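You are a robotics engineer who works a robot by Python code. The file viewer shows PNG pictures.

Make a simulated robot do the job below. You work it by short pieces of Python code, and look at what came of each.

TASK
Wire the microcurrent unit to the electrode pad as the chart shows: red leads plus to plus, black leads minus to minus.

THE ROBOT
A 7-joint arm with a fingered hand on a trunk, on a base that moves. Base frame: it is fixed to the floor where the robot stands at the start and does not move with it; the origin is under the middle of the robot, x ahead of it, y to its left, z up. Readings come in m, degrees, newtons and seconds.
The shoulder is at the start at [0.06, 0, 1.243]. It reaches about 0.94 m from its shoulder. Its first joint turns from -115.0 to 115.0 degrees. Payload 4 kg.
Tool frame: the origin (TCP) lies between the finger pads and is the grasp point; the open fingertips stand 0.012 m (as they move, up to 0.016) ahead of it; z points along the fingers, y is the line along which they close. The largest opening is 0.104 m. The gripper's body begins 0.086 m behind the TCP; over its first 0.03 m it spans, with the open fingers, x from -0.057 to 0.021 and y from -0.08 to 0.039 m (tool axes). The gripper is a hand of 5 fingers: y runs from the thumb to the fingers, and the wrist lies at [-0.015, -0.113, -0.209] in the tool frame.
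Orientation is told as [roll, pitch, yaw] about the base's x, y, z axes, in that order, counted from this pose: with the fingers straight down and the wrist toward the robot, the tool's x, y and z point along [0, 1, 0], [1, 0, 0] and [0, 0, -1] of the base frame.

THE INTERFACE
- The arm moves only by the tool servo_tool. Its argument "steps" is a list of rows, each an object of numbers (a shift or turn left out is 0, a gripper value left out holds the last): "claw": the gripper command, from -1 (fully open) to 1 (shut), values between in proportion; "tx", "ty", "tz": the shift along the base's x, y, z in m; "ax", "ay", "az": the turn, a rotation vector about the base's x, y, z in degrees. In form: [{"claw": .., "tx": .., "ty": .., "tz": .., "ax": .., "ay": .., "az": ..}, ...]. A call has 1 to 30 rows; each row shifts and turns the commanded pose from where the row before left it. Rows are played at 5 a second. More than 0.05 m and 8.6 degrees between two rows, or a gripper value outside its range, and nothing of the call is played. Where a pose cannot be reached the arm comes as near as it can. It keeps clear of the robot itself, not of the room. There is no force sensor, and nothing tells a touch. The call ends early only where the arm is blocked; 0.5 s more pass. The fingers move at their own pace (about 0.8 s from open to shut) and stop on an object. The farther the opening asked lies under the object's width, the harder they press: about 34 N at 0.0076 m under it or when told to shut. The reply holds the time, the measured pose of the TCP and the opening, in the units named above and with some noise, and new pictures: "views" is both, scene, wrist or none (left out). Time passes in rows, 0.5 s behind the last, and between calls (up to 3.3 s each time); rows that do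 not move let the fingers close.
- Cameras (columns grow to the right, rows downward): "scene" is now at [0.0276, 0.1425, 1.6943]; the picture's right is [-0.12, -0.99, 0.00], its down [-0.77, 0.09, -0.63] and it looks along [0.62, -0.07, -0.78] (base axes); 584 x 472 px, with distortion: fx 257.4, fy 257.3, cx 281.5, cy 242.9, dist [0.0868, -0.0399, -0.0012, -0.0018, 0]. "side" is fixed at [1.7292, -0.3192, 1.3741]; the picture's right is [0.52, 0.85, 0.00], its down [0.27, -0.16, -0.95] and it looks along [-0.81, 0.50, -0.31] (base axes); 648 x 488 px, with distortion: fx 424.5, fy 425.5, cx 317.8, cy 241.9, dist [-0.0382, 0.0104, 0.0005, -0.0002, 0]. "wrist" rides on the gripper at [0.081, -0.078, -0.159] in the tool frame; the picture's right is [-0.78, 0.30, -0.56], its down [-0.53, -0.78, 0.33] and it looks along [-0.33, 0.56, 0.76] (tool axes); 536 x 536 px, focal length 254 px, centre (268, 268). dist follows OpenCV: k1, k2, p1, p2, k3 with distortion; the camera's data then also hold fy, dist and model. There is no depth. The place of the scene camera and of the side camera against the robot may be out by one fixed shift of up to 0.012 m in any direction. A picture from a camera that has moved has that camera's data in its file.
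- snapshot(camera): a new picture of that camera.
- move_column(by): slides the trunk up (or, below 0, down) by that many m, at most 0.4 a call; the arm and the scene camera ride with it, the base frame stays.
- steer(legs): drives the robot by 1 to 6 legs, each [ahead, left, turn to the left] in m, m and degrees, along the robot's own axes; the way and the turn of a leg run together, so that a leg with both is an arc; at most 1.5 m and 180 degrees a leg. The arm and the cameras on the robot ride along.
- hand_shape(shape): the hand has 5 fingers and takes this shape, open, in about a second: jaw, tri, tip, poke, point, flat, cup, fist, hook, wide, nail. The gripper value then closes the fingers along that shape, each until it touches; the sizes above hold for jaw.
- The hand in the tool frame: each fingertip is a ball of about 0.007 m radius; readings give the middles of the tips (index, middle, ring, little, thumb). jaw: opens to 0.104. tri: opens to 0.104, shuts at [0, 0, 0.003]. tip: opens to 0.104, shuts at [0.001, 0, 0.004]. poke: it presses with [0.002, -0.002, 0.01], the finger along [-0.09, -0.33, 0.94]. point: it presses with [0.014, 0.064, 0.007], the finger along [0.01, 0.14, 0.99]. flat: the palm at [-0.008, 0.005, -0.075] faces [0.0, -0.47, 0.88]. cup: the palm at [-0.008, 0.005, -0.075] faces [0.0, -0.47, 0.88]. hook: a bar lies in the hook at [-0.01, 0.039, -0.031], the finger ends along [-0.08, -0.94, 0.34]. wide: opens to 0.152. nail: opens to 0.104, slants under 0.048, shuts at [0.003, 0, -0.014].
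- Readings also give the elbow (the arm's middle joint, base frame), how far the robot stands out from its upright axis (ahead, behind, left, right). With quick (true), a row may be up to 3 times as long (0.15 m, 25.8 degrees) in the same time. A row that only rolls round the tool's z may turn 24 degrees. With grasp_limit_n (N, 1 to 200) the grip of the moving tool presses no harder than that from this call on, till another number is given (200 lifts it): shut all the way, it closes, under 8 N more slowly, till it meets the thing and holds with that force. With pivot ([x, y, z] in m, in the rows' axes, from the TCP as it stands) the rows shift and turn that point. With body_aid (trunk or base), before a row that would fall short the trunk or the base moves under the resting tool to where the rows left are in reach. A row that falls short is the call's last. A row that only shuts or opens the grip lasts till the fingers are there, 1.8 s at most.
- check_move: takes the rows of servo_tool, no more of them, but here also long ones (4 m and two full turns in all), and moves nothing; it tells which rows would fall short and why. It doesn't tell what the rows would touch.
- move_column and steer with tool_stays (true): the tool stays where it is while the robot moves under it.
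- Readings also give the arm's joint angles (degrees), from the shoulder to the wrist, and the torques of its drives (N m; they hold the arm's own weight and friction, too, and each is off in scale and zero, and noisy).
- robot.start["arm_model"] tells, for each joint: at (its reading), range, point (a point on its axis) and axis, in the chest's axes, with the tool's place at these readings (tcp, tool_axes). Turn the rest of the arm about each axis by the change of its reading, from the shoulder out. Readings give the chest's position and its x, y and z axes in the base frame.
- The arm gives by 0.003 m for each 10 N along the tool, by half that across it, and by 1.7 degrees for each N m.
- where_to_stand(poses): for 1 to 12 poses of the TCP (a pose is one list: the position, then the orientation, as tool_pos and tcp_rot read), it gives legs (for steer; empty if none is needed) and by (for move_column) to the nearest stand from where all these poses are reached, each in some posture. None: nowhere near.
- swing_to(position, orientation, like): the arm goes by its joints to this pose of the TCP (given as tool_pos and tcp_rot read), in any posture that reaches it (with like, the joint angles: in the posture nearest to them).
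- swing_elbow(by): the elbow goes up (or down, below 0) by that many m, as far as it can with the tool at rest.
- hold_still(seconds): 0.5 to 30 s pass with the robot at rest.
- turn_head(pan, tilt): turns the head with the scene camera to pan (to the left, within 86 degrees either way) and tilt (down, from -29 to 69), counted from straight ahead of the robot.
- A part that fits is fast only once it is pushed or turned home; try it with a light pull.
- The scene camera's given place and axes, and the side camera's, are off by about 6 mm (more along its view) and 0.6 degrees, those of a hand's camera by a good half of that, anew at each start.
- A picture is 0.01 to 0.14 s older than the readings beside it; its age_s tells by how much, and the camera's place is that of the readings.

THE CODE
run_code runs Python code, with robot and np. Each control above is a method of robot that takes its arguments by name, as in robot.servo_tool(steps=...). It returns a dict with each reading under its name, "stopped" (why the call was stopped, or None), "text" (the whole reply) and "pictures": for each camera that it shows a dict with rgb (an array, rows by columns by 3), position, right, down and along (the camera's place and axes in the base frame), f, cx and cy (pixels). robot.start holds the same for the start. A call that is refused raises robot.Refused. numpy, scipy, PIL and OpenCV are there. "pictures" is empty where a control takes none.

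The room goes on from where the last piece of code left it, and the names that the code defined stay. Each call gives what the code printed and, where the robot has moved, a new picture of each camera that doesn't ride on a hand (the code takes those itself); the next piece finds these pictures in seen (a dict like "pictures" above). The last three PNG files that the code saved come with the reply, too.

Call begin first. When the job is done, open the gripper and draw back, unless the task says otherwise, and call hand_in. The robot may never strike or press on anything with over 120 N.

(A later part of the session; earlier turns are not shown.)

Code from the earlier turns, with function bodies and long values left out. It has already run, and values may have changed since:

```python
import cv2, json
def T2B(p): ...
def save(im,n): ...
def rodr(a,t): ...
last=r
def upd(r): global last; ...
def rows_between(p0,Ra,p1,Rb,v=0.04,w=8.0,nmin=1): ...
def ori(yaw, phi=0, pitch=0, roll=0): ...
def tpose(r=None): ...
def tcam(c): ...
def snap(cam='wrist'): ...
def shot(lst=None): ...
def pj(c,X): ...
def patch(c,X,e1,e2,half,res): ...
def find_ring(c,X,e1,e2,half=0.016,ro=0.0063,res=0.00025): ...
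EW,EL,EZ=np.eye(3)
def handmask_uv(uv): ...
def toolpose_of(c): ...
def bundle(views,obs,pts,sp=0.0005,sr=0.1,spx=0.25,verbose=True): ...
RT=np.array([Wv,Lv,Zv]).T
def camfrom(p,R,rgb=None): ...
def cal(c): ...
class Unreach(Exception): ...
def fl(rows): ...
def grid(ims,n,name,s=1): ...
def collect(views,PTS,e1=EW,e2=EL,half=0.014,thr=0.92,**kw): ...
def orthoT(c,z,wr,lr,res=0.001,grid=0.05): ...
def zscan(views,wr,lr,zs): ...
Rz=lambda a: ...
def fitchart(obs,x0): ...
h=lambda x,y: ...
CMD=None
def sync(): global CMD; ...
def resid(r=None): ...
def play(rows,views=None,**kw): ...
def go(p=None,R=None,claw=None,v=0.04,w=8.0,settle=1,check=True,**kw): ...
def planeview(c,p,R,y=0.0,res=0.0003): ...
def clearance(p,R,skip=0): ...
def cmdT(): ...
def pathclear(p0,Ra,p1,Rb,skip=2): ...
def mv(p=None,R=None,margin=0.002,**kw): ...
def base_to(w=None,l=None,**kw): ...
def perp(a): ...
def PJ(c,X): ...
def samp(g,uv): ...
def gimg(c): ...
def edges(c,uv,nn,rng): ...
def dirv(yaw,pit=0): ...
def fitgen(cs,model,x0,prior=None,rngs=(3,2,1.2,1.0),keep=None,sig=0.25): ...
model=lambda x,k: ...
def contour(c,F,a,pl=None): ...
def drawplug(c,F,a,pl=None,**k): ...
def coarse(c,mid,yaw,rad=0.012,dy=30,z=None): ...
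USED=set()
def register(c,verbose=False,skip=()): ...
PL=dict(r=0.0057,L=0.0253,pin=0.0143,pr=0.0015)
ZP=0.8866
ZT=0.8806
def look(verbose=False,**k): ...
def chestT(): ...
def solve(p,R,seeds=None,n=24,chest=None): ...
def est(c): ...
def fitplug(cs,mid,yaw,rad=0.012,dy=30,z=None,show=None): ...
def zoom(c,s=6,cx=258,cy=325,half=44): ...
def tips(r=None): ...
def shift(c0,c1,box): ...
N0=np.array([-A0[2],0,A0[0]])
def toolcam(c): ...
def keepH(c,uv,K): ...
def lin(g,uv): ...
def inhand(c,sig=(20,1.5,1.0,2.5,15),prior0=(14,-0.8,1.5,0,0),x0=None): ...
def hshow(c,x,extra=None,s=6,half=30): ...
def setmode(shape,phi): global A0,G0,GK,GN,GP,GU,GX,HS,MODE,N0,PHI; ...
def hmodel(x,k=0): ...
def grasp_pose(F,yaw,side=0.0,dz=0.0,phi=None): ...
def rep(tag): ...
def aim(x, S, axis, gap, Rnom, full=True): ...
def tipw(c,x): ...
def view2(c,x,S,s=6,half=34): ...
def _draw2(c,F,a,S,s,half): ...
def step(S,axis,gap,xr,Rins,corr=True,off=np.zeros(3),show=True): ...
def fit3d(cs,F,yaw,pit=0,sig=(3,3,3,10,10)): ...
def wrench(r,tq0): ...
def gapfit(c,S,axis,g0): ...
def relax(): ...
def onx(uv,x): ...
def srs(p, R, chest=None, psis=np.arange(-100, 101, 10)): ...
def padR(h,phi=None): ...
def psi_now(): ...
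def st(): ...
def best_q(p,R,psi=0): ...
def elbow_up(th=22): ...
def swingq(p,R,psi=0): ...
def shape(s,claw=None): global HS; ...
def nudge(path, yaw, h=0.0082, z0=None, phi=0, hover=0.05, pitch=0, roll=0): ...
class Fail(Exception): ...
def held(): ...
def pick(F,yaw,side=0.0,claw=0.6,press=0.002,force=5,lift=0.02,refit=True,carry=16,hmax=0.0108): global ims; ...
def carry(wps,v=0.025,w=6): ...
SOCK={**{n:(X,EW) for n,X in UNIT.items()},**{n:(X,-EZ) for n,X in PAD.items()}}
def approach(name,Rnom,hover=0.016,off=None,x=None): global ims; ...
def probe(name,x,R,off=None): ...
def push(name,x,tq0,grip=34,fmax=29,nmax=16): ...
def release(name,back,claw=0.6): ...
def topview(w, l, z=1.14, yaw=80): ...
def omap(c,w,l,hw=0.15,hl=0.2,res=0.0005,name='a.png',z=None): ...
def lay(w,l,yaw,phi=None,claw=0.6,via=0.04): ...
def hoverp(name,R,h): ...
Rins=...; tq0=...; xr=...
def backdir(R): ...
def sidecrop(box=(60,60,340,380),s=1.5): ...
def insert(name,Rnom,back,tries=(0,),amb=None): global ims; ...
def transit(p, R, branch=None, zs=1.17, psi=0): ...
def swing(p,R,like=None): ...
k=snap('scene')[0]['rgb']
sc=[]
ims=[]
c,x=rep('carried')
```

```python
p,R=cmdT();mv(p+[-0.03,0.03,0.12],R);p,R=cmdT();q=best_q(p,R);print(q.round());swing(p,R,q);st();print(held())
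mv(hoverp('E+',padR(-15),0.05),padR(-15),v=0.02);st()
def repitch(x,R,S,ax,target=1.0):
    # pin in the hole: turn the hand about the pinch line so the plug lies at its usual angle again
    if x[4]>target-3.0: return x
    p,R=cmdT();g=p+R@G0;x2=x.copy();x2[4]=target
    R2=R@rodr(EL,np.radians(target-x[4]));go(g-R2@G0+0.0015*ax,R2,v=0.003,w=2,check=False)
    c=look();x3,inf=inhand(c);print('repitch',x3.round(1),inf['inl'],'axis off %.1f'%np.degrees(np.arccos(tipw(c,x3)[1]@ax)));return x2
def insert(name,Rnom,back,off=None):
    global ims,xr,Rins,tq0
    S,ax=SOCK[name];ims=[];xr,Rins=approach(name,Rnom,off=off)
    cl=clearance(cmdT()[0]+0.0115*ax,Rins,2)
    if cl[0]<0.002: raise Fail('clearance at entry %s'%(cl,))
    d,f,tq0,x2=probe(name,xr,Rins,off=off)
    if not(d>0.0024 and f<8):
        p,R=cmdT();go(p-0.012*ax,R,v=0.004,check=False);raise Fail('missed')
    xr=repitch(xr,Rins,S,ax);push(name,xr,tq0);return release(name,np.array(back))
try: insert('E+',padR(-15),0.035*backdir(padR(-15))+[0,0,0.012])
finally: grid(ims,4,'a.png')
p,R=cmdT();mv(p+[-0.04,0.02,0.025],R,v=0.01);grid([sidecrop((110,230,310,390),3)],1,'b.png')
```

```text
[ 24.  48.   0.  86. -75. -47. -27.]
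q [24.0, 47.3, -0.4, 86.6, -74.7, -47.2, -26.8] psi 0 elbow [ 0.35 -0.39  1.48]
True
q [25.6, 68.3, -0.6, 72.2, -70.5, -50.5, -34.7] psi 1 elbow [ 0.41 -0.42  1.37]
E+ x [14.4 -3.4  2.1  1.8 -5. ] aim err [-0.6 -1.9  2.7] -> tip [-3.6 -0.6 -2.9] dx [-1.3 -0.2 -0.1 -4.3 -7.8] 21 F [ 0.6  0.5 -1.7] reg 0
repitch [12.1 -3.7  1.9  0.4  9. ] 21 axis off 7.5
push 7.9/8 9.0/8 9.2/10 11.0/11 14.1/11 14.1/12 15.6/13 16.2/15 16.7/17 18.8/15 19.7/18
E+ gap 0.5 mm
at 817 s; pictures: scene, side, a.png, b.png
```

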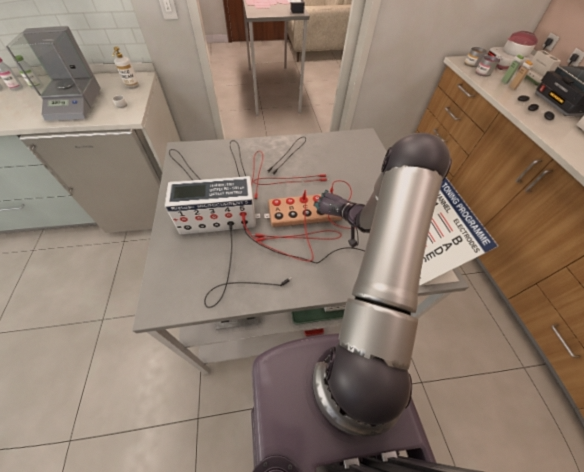

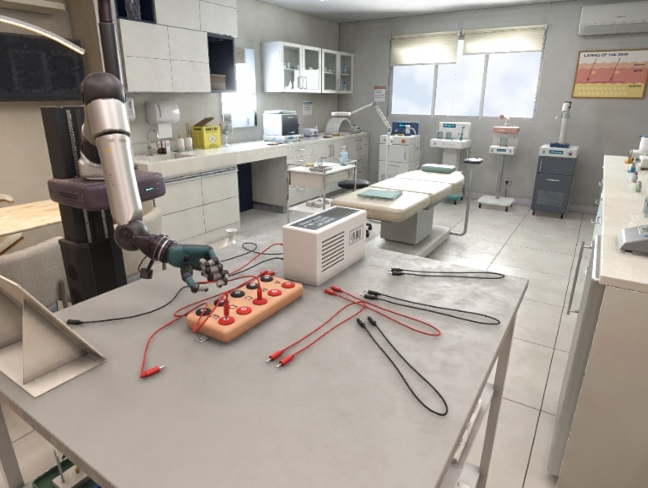

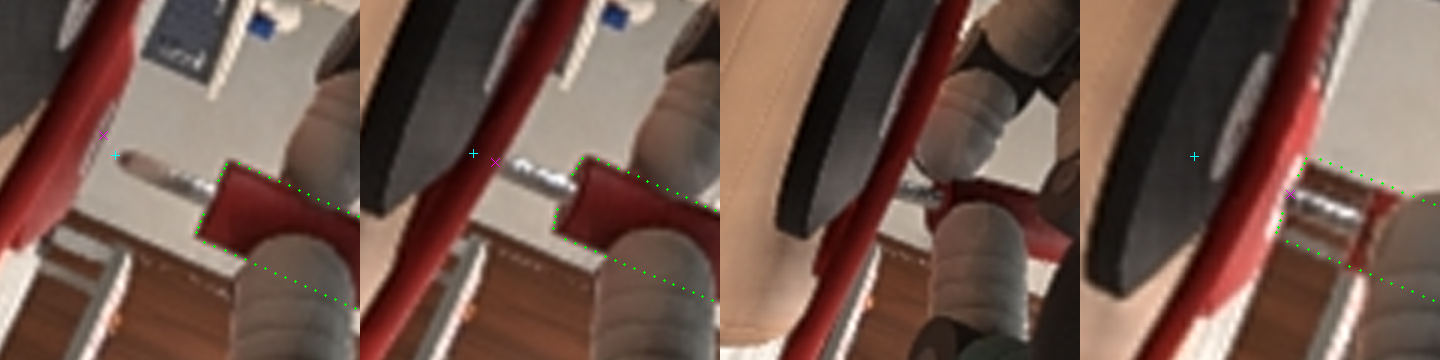

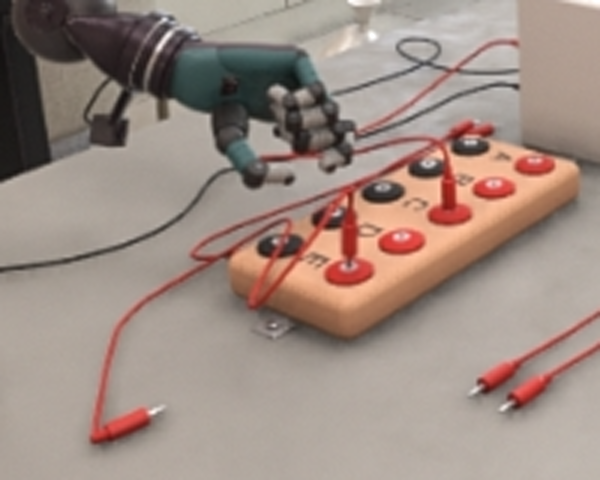

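```python
S,ax=SOCK['E+']
mv(hoverp('E+',padR(-15,45),0.03)+0.05*backdir(padR(-15)),padR(-15,45),v=0.015);c1=look(True);est(c1)
mv(hoverp('E+',padR(-40,45),0.04)+0.05*backdir(padR(-40)),padR(-40,45),v=0.015);c2=look(True);est(c2)
def fitsock(cs,S,ax,g0):
    u,v=perp(ax)
    def model(x,k):
        a=ax+np.radians(x[1])*u+np.radians(x[2])*v;a/=np.linalg.norm(a);return S+x[3]*1e-3*u+x[4]*1e-3*v-x[0]*1e-3*a,a
    x,inf=fitgen(cs,model,[g0*1e3,0,0,0,0],prior=lambda x:np.r_[x[1:3]/10,x[3:]/0.7]);return x,inf,model(x,0)
x,inf,(Fp,ap)=fitsock([c1,c2],S,ax,0.010);print(x.round(1),inf['n'],inf['inl'],ap)
grid([_draw2(k,Fp,ap,S,6,44) for k in(c1,c2)]+[cv2.resize(c2['rgb'],(528,528))],3,'a.png')
```

```text
reg ['A-', 'B+', 'C-', 'D+', 'D-'] [0.74 0.48 0.25] [-0.06  0.06  0.04] res 0.10
reg ['A+', 'B+', 'B-', 'C-', 'D+', 'D-'] [ 0.14 -0.43 -0.11] [0.02 0.03 0.05] res 0.08
[10.7  0.2  7.1  0.1 -0.1] 82 76 [-0.1236 -0.0037 -0.9923]
at 820 s; pictures: scene, side, a.png
```

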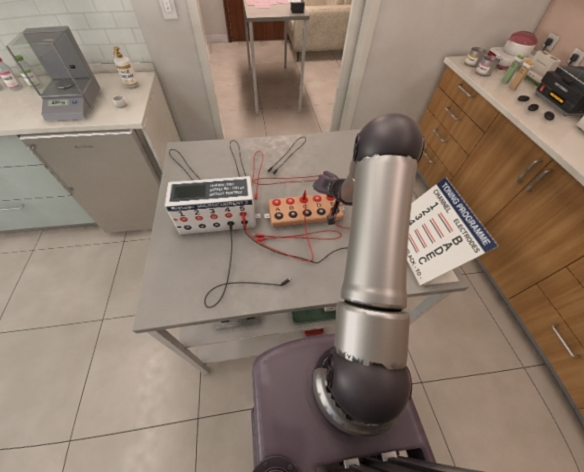

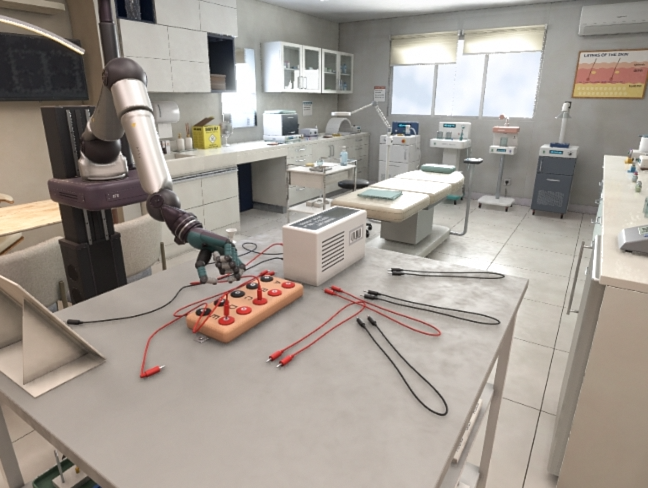

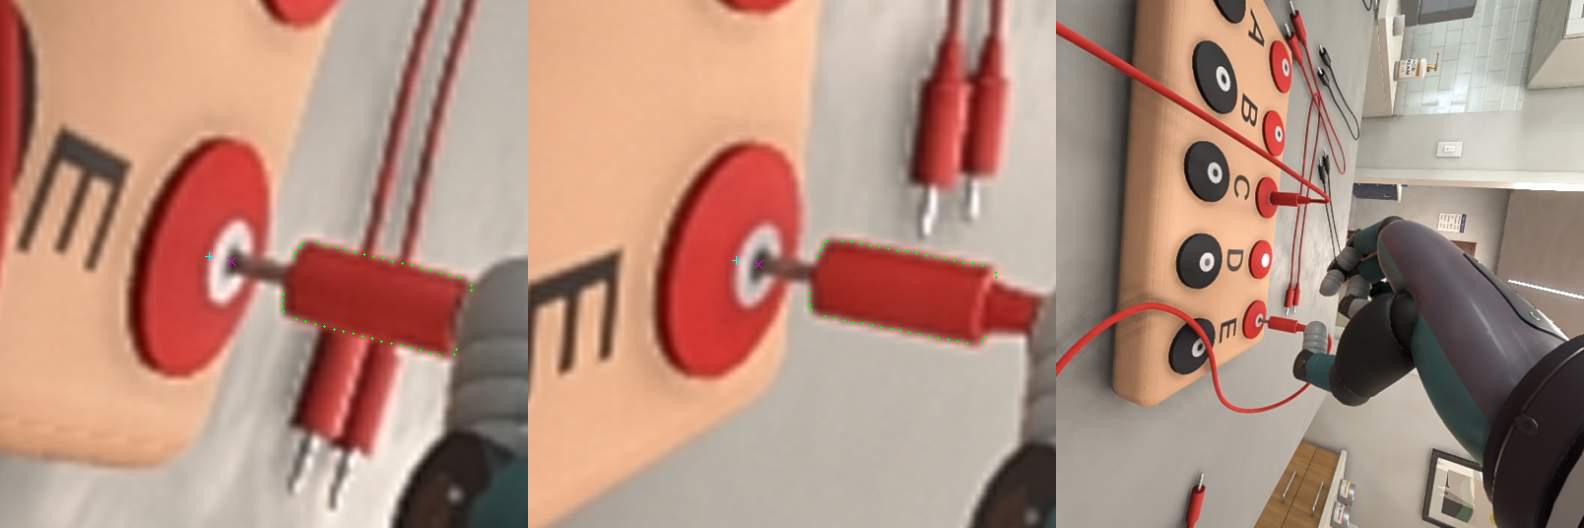

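```python
def push(name,x,tq0,grip=34,fmax=27,nmax=18,first=0.003,dmax=0.0195):
    S,ax=SOCK[name];Fh,ah=hmodel(x);log=[];prev=None;click=False;G=Fh-x[0]*1e-3*ah
    def state():
        c=look(skip=[name]);e=c['p']+c['R']@G-S;return c,e-(e@ax)*ax,(c['p']+c['R']@(Fh+PL['pin']*ah)-S)@ax
    c,lat,d=state()
    p,R=cmdT();go(p+first*ax-0.6*lat,R,check=False);play([{'claw':1.0},{'tx':0}],grasp_limit_n=grip);c,lat,d=state()
    for k in range(nmax):
        p,R=cmdT();r=go(p+(0.003 if k<2 else 0.002)*ax-0.6*lat,R,check=False);c,lat,d=state();Fo=wrench(r,tq0);f=Fo@ax
        log.append('%.1f/%.0f(%.1f)'%(d*1e3,f,np.linalg.norm(lat)*1e3))
        if click:break
        if prev is not None and d>0.0135 and d-prev[0]>0.0024 and f<prev[1]-0.5: click=True;log[-1]+='*'
        if f>fmax or d>dmax or not held():break
        prev=(d,f)
    print('push',' '.join(log),'F',Fo.round(0));ims.append(zoom(c,4,half=45,cy=312));return click
def gapmulti(cs,name):
    S,ax=SOCK[name];res=[fitsock(cs,S,ax,g) for g in(0.001,0.005,0.009)]
    x,inf,m=max(res,key=lambda r:r[1]['inl']);print(name,'gap %.1f tilt %.1f %.1f'%tuple(x[:3]),[(round(r[0][0],1),r[1]['inl']) for r in res]);return x[0],m
def release(name,back,claw=0.6):
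    S,ax=SOCK[name];USED.add(name)
    c=look();p,R=cmdT();go(c['p']+0.001*ax,R,v=0.005,check=False)
    play([{'claw':claw},{'tx':0},{'tx':0}],grasp_limit_n=5);c=look();est(c)
    p,R=cmdT();mv(p+back,R,v=0.01);c=look();est(c);ims.append(_draw2(c,S-0.001*ax,ax,S,6,30))
def regrip(name,Fp,ap,R,back,gb=0.0145):
    global ims,tq0
    S,ax=SOCK[name];ims=[];g=Fp-gb*ap;p=g-R@(G0+0.0005*N0)
    mv(p+back,R,v=0.015);c=look();est(c);mv(p+0.3*back,R,v=0.008);c=look();est(c);mv(p,R,v=0.005);c=look();est(c);ims.append(zoom(c,4,half=45,cy=312))
    tq0=np.array(last['joint torques']);play([{'claw':1.0}],grasp_limit_n=6);play([{'claw':1.0},{'tx':0}],grasp_limit_n=16);c=look();x,inf=inhand(c);print(x.round(1),inf['inl'],*tips());ims.append(hshow(c,x))
    return np.array([gb*1e3,np.clip(x[1],-2,1),0.8,0,0])
setmode('nail',30);R=padR(-15);bd=backdir(R)
try:
    xr=regrip('E+',Fp,ap,R,0.03*bd+[0,0,0.012])
    push('E+',xr,tq0,first=0.001)
finally: grid(ims+[cv2.resize(sidecrop((190,270,270,350),1),(360,360),interpolation=cv2.INTER_CUBIC)],4,'a.png')
```

```text
[14.2 -0.8  1.2 -1.1 -9.2] 19 [  2.5   9.6 -13.7] [  3.4 -11.6 -16.5]
push 7.7/-1(1.2) 9.3/2(0.9) 9.2/3(0.4) 9.7/5(0.3) 14.3/3(0.5)* 15.4/5(0.5) F [-3.  1. -5.]
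at 831 s; pictures: scene, side, a.png
```

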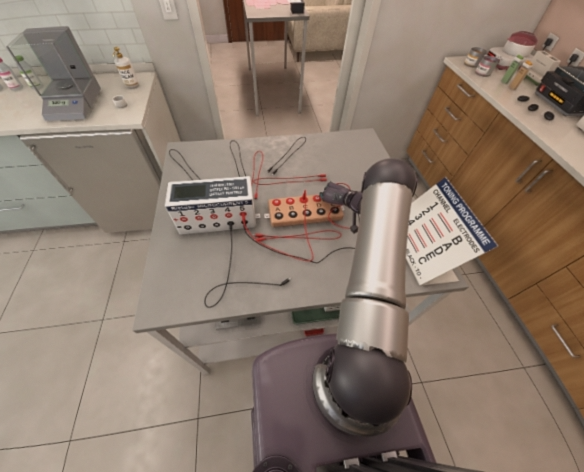

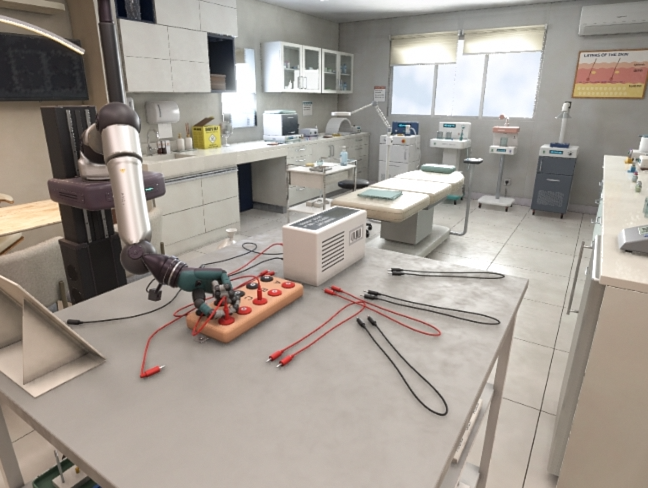

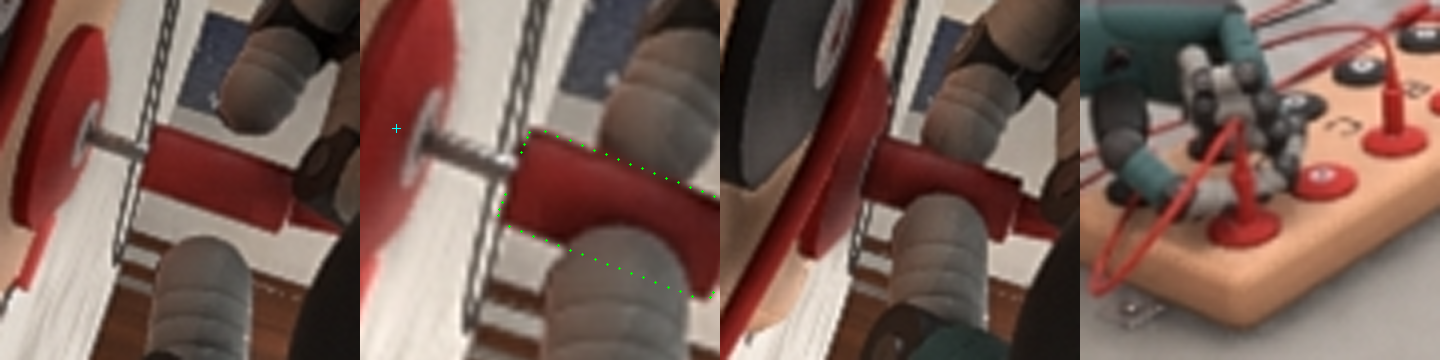

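```python
ims=[]
def padleave(name,R):
    bd=backdir(R);h=np.degrees(np.arctan2(-bd[1],-bd[0]));lf=np.cross(EZ,-bd)
    release(name,0.035*bd+[0,0,0.012]);p,R=cmdT();mv(p+0.02*bd+0.012*lf+[0,0,0.02],R,v=0.01)
    R2=padR(h,45);mv(hoverp(name,R2,0.035)+0.06*bd+0.012*lf,R2,v=0.015,w=4);c=look();est(c);g,(Fp,ap)=gapmulti([c],name);ims.append(_draw2(c,Fp,ap,SOCK[name][0],6,30));return g
padleave('E+',R);grid(ims,4,'b.png')
p,R=cmdT();mv([p[0],p[1],1.1],R);setmode('nail',25)
c=transit([0.62,-0.44,1.15],ori(80,0));st();save(orthoT(c,ZP,(0.42,0.92),(-0.72,-0.1),0.0006,0.05),'a.png')
```

```text
E+ gap 0.1 tilt 0.4 6.6 [(np.float64(0.1), 36), (np.float64(3.0), 26), (np.float64(7.8), 18)]
q [24.4, 22.5, 2.7, 103.7, 19.3, 18.4, -28.3] psi -1 elbow [ 0.24 -0.33  1.57]
at 846 s; pictures: scene, side, b.png, a.png
```

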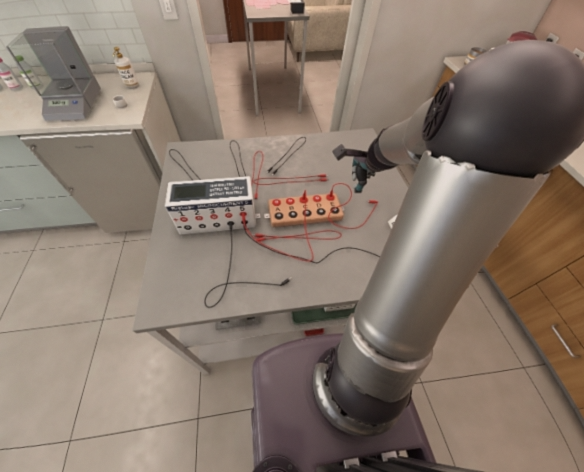

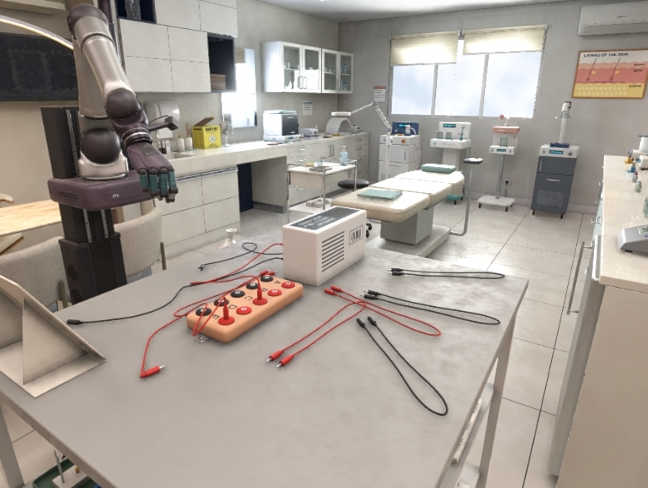

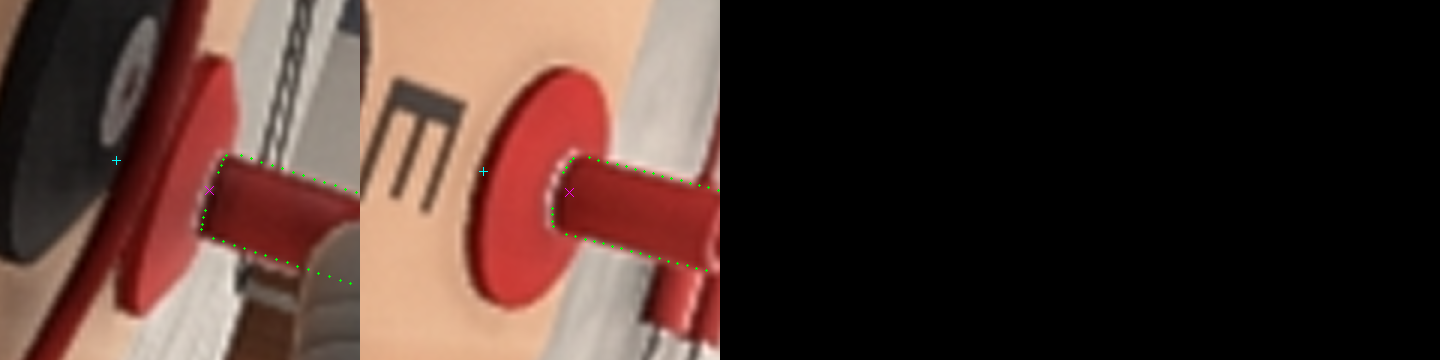

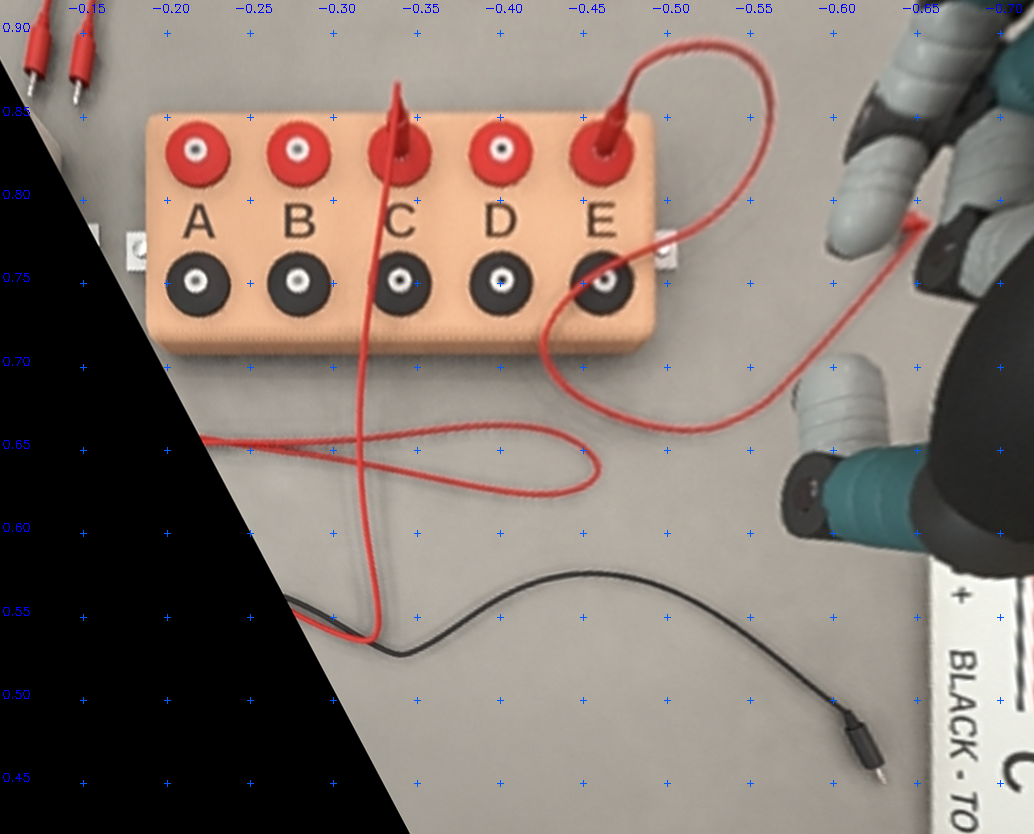

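```python
c0,c1=nudge([(0.642,-0.435),(0.635,-0.52),(0.615,-0.59),(0.55,-0.595),(0.48,-0.56)],90,h=0.0075)
mv([0.58,-0.48,1.15],ori(80,0));c=look();est(c);st();save(orthoT(c,ZP,(0.38,0.78),(-0.7,-0.2),0.0005,0.05),'a.png')
```

```text
Traceback (most recent call last):
  File "code83", line 2, in <module>
    c0,c1=nudge([(0.642,-0.435),(0.635,-0.52),(0.615,-0.59),(0.55,-0.595),(0.48,-0.56)],90,h=0.0075)
          ~~~~~^^^^^^^^^^^^^^^^^^^^^^^^^^^^^^^^^^^^^^^^^^^^^^^^^^^^^^^^^^^^^^^^^^^^^^^^^^^^^^^^^^^^^
  File "code54", line 13, in nudge
    for q in P_[1:]: mv(q,R,v=0.01)
                     ~~^^^^^^^^^^^^
  File "code26", line 25, in mv
    if cl[0]<margin and cl[0]<clearance(p0,Ra,2)[0]: raise Unreach('clearance %s'%(cl,))
                                                     ^^^^^^^^^^^^^^^^^^^^^^^^^^^^^^^^^^^
Unreach: clearance (-0.0004, 'chart', 11)
at 856 s; pictures: scene, side
```

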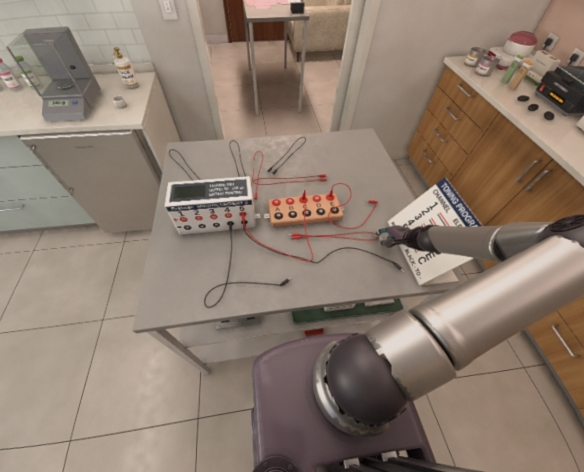

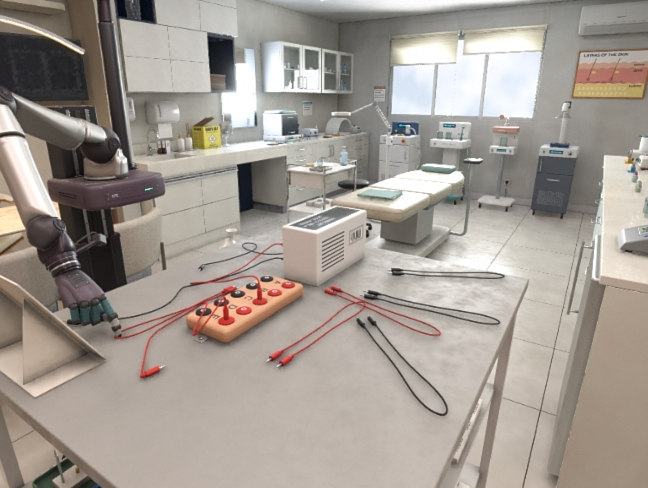

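```python
st();elbow_up(5);st();c=look();est(c);R=ori(90,0);b=np.array([0.014,0.064,0.0])
for q in [(0.55,-0.575),(0.47,-0.535)]: mv(np.array([*q,ZT+0.0075])-R@b,R,v=0.01)
p,R=cmdT();mv(p+[0.008,0.005,0],R);mv(p+[0.008,0.01,0.06],R,v=0.015)
mv([0.56,-0.52,1.15],ori(80,0));elbow_up();c=look();est(c);st();save(orthoT(c,ZP,(0.38,0.78),(-0.7,-0.2),0.0005,0.05),'a.png')
```

```text
q [72.5, 68.8, 35.1, 91.9, -4.1, 4.7, -59.4] psi -34 elbow [ 0.22 -0.59  1.37]
q [57.5, 62.6, 14.2, 92.0, 81.0, 15.9, -130.4] psi -13 elbow [ 0.29 -0.54  1.41]
q [28.2, 20.4, -9.4, 106.7, 46.0, 26.0, -62.9] psi 3 elbow [ 0.23 -0.34  1.57]
at 869 s; pictures: scene, side, a.png
```

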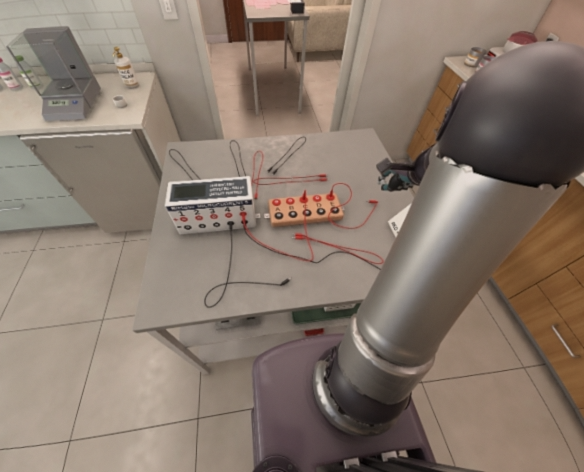

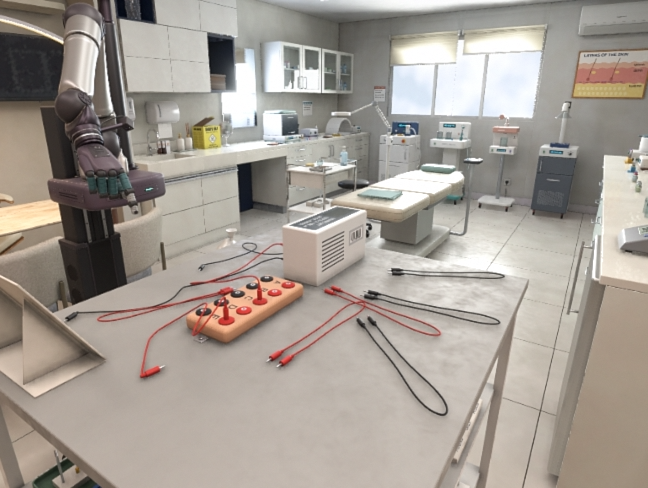

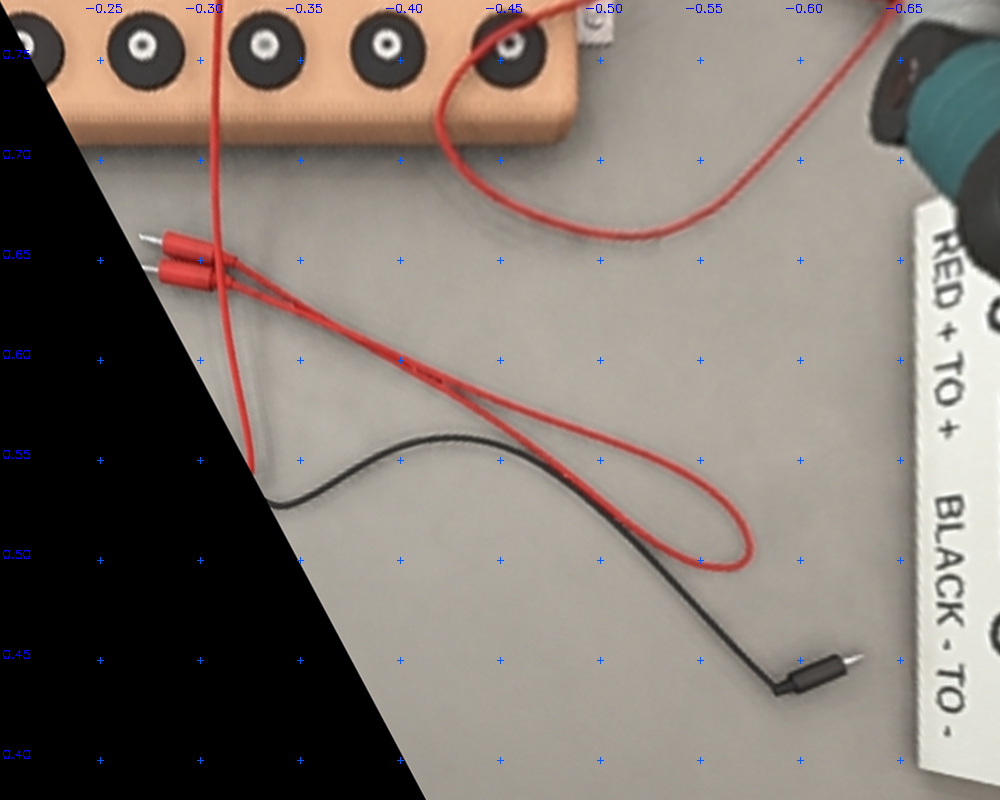

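```python
c0,c1=nudge([(0.6035,-0.392),(0.585,-0.45),(0.585,-0.54)],90,h=0.0062);elbow_up()
mv([0.56,-0.52,1.12],ori(80,0));elbow_up();c=look();est(c);st();save(orthoT(c,ZP,(0.38,0.78),(-0.7,-0.2),0.0005,0.05),'a.png')
```

```text
q [6.9, 28.0, -35.8, 108.2, 72.0, 32.1, -82.7] psi 16 elbow [ 0.28 -0.3   1.55]
at 882 s; pictures: scene, side, a.png
```

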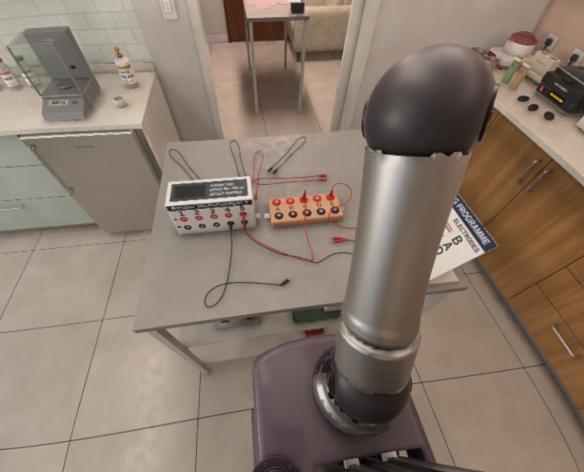

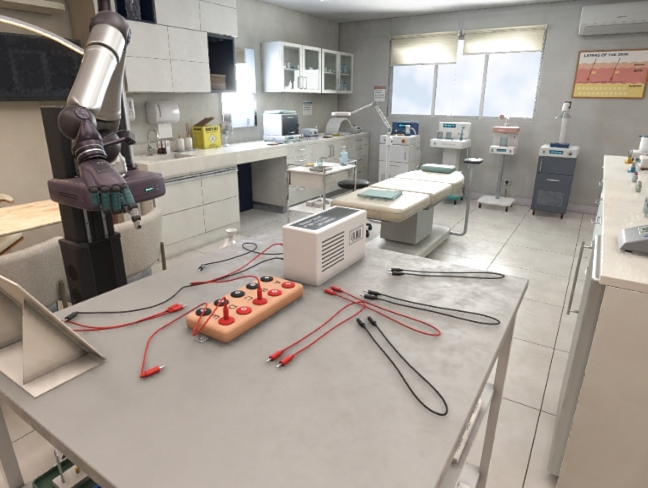

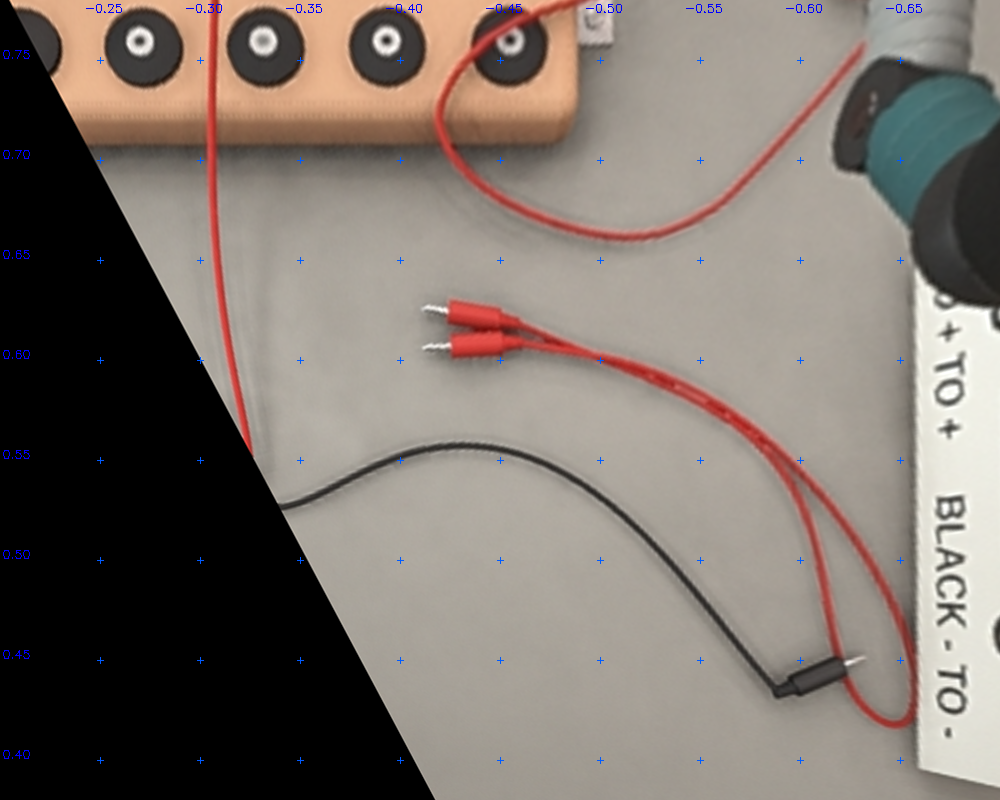

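```python
def show_pick(F,yaw,side=0.0):
    try: return pick(F,yaw,side)
    finally: grid(ims,3,'a.png')
Fa,ya,_=fitplug([c],(0.607,-0.438),92,0.004,12);Fb,yb,_=fitplug([c],(0.623,-0.437),80,0.004,12)
a0=(Fa+Fb)/2+[0.0008,-0.004,0]
c0,c1=nudge([a0[:2],a0[:2]+[0.012,-0.006],a0[:2]+[0.04,-0.012]],90);elbow_up()
mv([0.60,-0.48,0.99],ori(90,25));elbow_up();shape('nail',0.6);setmode('nail',25);c=look();est(c);st();omap(c,0.61,-0.45,0.1,0.1,name='b.png')
```

```text
plug [ 0.6071 -0.4254  0.8866] yaw 92.5 score 0.50 28 28 med 0.07
plug [ 0.6242 -0.4245  0.8866] yaw 80.4 score 0.66 38 36 med 0.10
q [25.3, 53.9, -20.4, 93.4, 85.7, 54.9, -93.8] psi 17 elbow [ 0.37 -0.4   1.45]
at 895 s; pictures: scene, side, b.png
```

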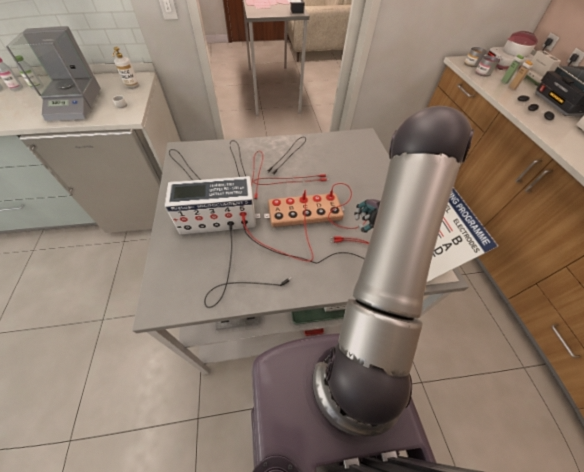

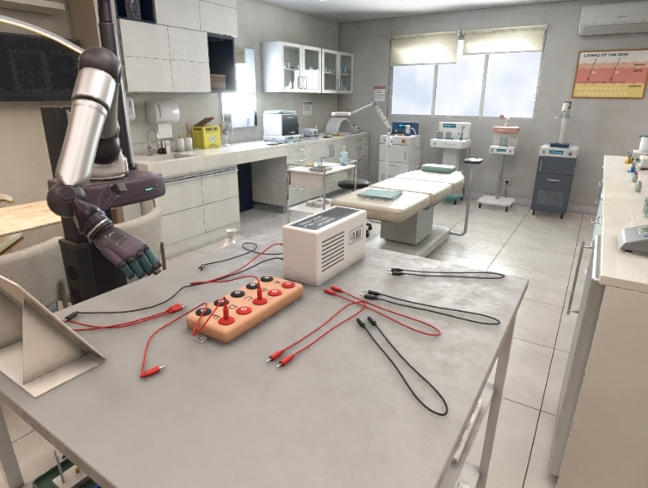

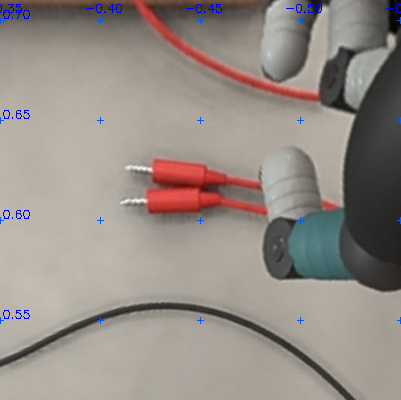

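```python
b=np.array([0.014,0.064,0.0])
print([(k['p']+k['R']@b-[0,0,ZT]).round(4) for k in(c0,c1)]);grid([zoom(c0,4,280,260,60),zoom(c1,4,280,260,60)],2,'a.png')
```

```text
[array([ 0.6184, -0.431 ,  0.0144]), array([ 0.656 , -0.4434,  0.0093])]
at 895 s; pictures: a.png
```

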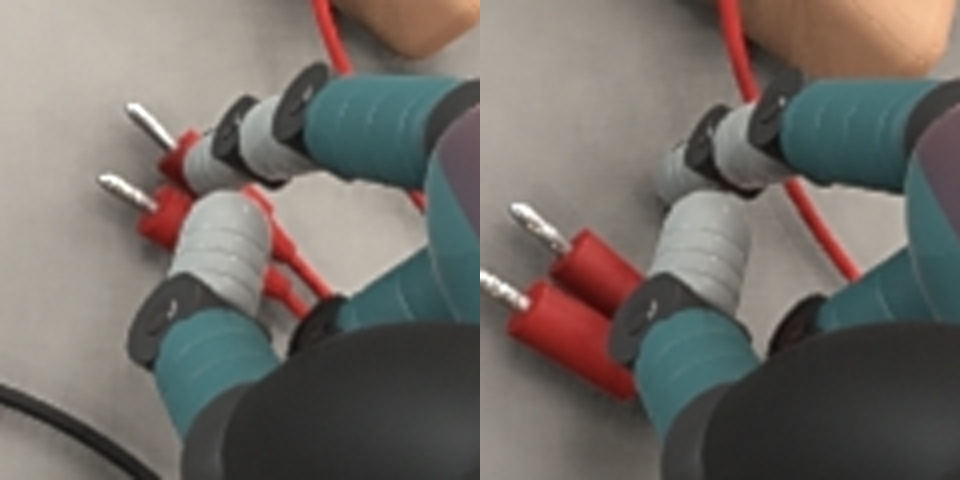

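```python
Fa,ya,_=fitplug([c],(0.6095,-0.437),91,0.004,12);Fb,yb,_=fitplug([c],(0.624,-0.439),84,0.004,12)
a0=(Fa+0.013*dirv(ya)+Fb+0.013*dirv(yb))/2
mv([0.58,-0.44,0.98],ori(90,0))
c0,c1=nudge([a0[:2],a0[:2]+[0.012,-0.003],a0[:2]+[0.023,-0.016],a0[:2]+[0.045,-0.032]],90,h=0.007);elbow_up()
mv([0.60,-0.48,0.99],ori(90,25));elbow_up();shape('nail',0.6);setmode('nail',25);c=look();est(c);st()
grid([zoom(c0,4,280,260,50),zoom(c1,4,280,260,50),orthoT(c,ZP,(0.51,0.71),(-0.55,-0.35),0.0005,0.05)[:400,:400]],3,'a.png')
```

```text
plug [ 0.6094 -0.4242  0.8866] yaw 91.3 score 0.53 29 29 med 0.08
plug [ 0.6248 -0.4271  0.8866] yaw 82.9 score 0.61 35 31 med 0.08
q [25.9, 53.2, -18.8, 93.9, 85.1, 53.0, -93.7] psi 15 elbow [ 0.37 -0.4   1.45]
at 913 s; pictures: scene, side, a.png
```

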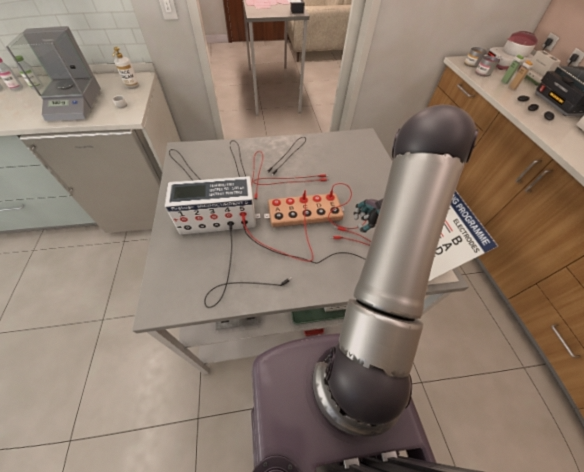

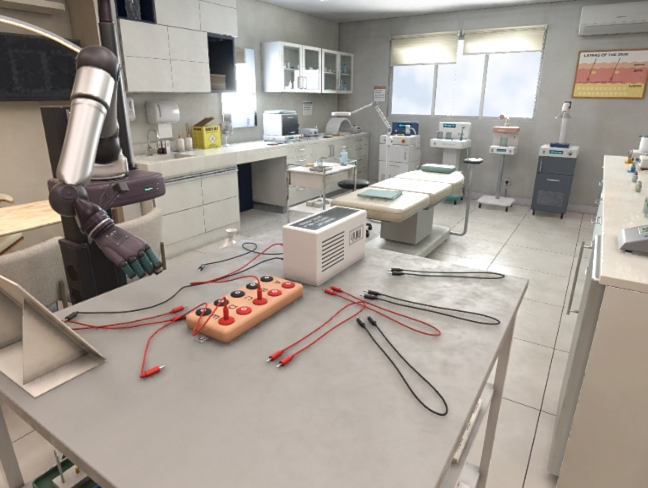

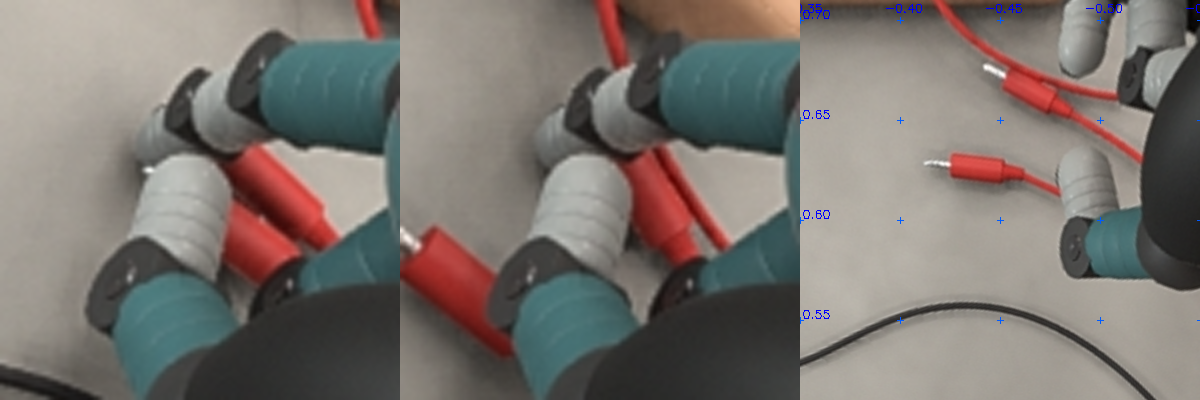

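```python
F,yaw,_=fitplug([c],(0.626,-0.438),85,0.005,12)
c=transit(grasp_pose(F,yaw)[0]+[0,-0.02,0.09],ori(yaw,25),branch=-1);st()
xh=show_pick(F,yaw)
carry([([0.60,-0.48,1.0],ori(90,25,pitch=-10)),([0.58,-0.52,1.15],ori(90,25,pitch=-25))],v=0.015);st()
grid([sidecrop((40,150,300,390),2.5)],1,'b.png')
```

```text
plug [ 0.6275 -0.4261  0.8866] yaw 83.1 score 0.82 44 44 med 0.11
q [41.8, 54.4, 9.1, 95.5, -99.9, -29.7, 85.7] psi -8 elbow [ 0.33 -0.47  1.45]
refit [ 0.1 -0.1] 0.3 27; tips 7.6 mm up; inhand [15.6 -2.   1.4 -0.  -6. ] 21 [  4.    9.3 -13.5] [  3.7 -11.9 -15.1]
q [51.3, 47.1, 1.9, 79.8, -119.1, -75.1, 118.9] psi -1 elbow [ 0.28 -0.48  1.48]
at 938 s; pictures: scene, side, a.png, b.png
```

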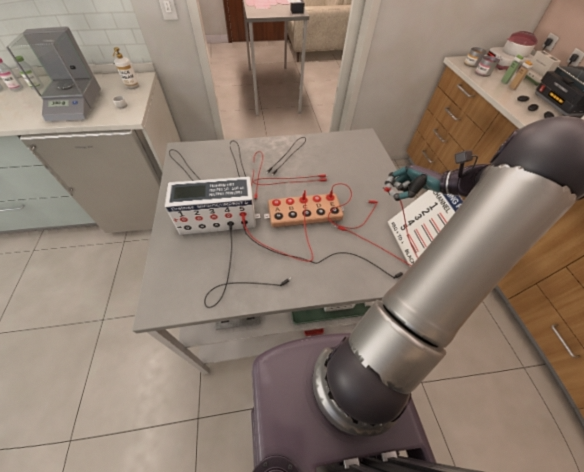

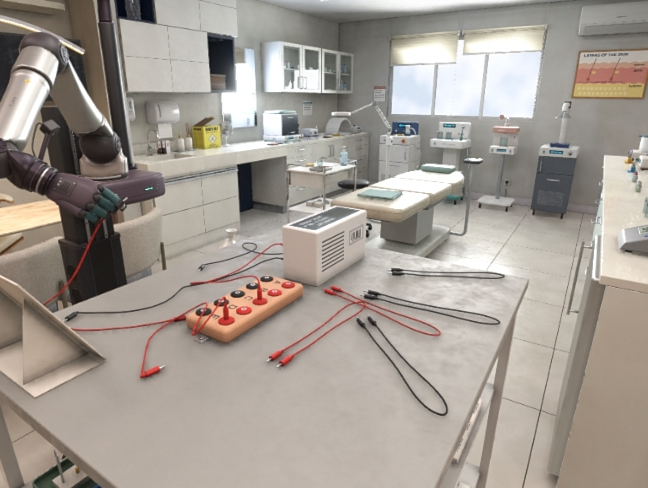

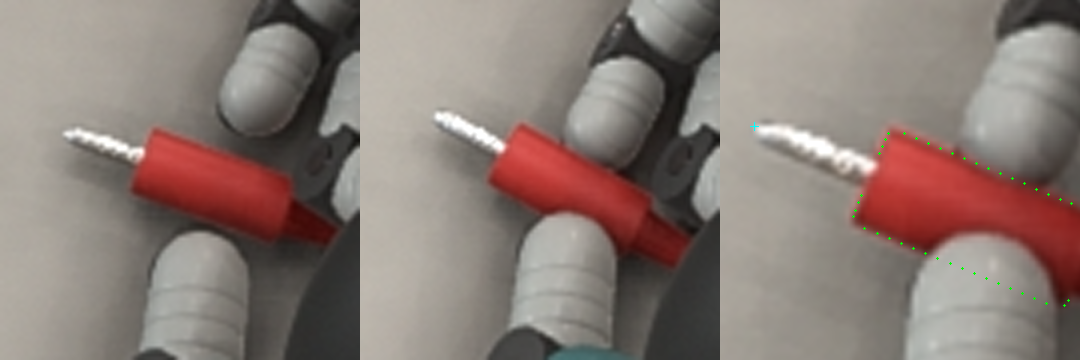

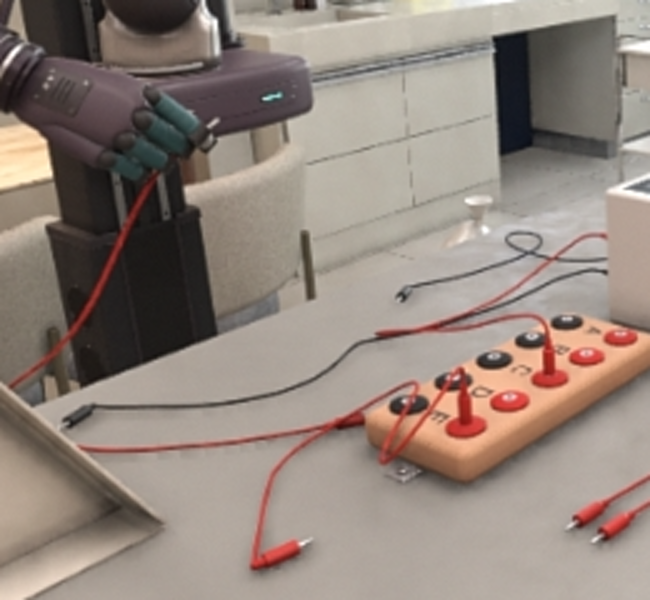

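```python
_inhand=inhand
def inhand(c,x0=None): return _inhand(c,sig=(20,1.5,1.0,4,4.5),prior0=(14,-1.8,1.3,-1.5,1),x0=x0)
def probe(name,x,R,off=None):
    S,ax=SOCK[name];off=np.zeros(3) if off is None else off;Fh,ah=hmodel(x);tipo=R@(Fh+PL['pin']*ah);skip=[name]
    for k in range(4):
        go(S+off-(0.004 if k==0 else 0.002)*ax-tipo,R,v=0.004,check=False);c=look(skip=skip);e0=c['p']+c['R']@(Fh+PL['pin']*ah)-S-off
        CMD[0]=CMD[0]+0.75*(T2B(c['p'])-CMD[0]);CMD[1]=RT@c['R']
        if k>0 and np.linalg.norm(e0-(e0@ax)*ax)<0.001:break
    tq0=np.array(last['joint torques']);ims.append(view2(c,x,S,s=5,half=36))
    r=go(S+off+0.0045*ax-tipo,R,v=0.002,check=False);c=look(skip=skip);x2,inf=inhand(c,x0=x);t,a=tipw(c,x2);Fo=wrench(r,tq0)
    ims.append(view2(c,x2,S,s=5,half=36));d=(t-S)@ax
    print(name,'x',x.round(1),'aim err',(e0*1e3).round(1),'-> tip',((t-S)*1e3).round(1),'dx',(x2-x).round(1),inf['inl'],'F',Fo.round(1),'reg',c['nreg'])
    return d,Fo@ax,tq0,x2
def insert(name,Rnom,off=None):
    global ims,xr,Rins,tq0
    S,ax=SOCK[name];ims=[];xr,Rins=approach(name,Rnom,off=off)
    cl=clearance(cmdT()[0]+0.021*ax,Rins,2)
    if cl[0]<-0.002: raise Fail('clearance at home %s'%(cl,))
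    d,f,tq0,x2=probe(name,xr,Rins,off=off)
    if not(d>0.0024 and f<8):
        p,R=cmdT();go(p-0.012*ax,R,v=0.004,check=False);raise Fail('missed')
    return push(name,xr,tq0)
def topad(name,h,wps):
    R=padR(h);carry(wps,v=0.02)
    p=hoverp(name,R,0.13)+0.03*backdir(R)
    try: carry([(p,R)],v=0.02)
    except Unreach as ex: print('line not possible:',str(ex)[:90]);p=p+[0,0,0.05];swing(p,R,best_q(p,R))
    q=last['joint angles']
    if max(abs(q[4]),abs(q[6]))>150 or abs(psi_now())>40: p=p+[0,0,0.04];mv(p,R);swing(p,R,best_q(p,R));print('swung')
    if not held():raise Fail('lost')
    mv(hoverp(name,R,0.06),R,v=0.02);st()
topad('D+',-10,[([0.68,-0.44,1.13],ori(110,25,pitch=30))])
c=look();est(c);grid([c['rgb'],cv2.resize(sidecrop((100,190,300,390),1),(536,536),interpolation=cv2.INTER_CUBIC)],2,'a.png')
```

```text
q [28.5, 66.4, 10.7, 75.5, -77.6, -44.6, -37.5] psi -10 elbow [ 0.4  -0.43  1.38]
at 949 s; pictures: scene, side, a.png
```

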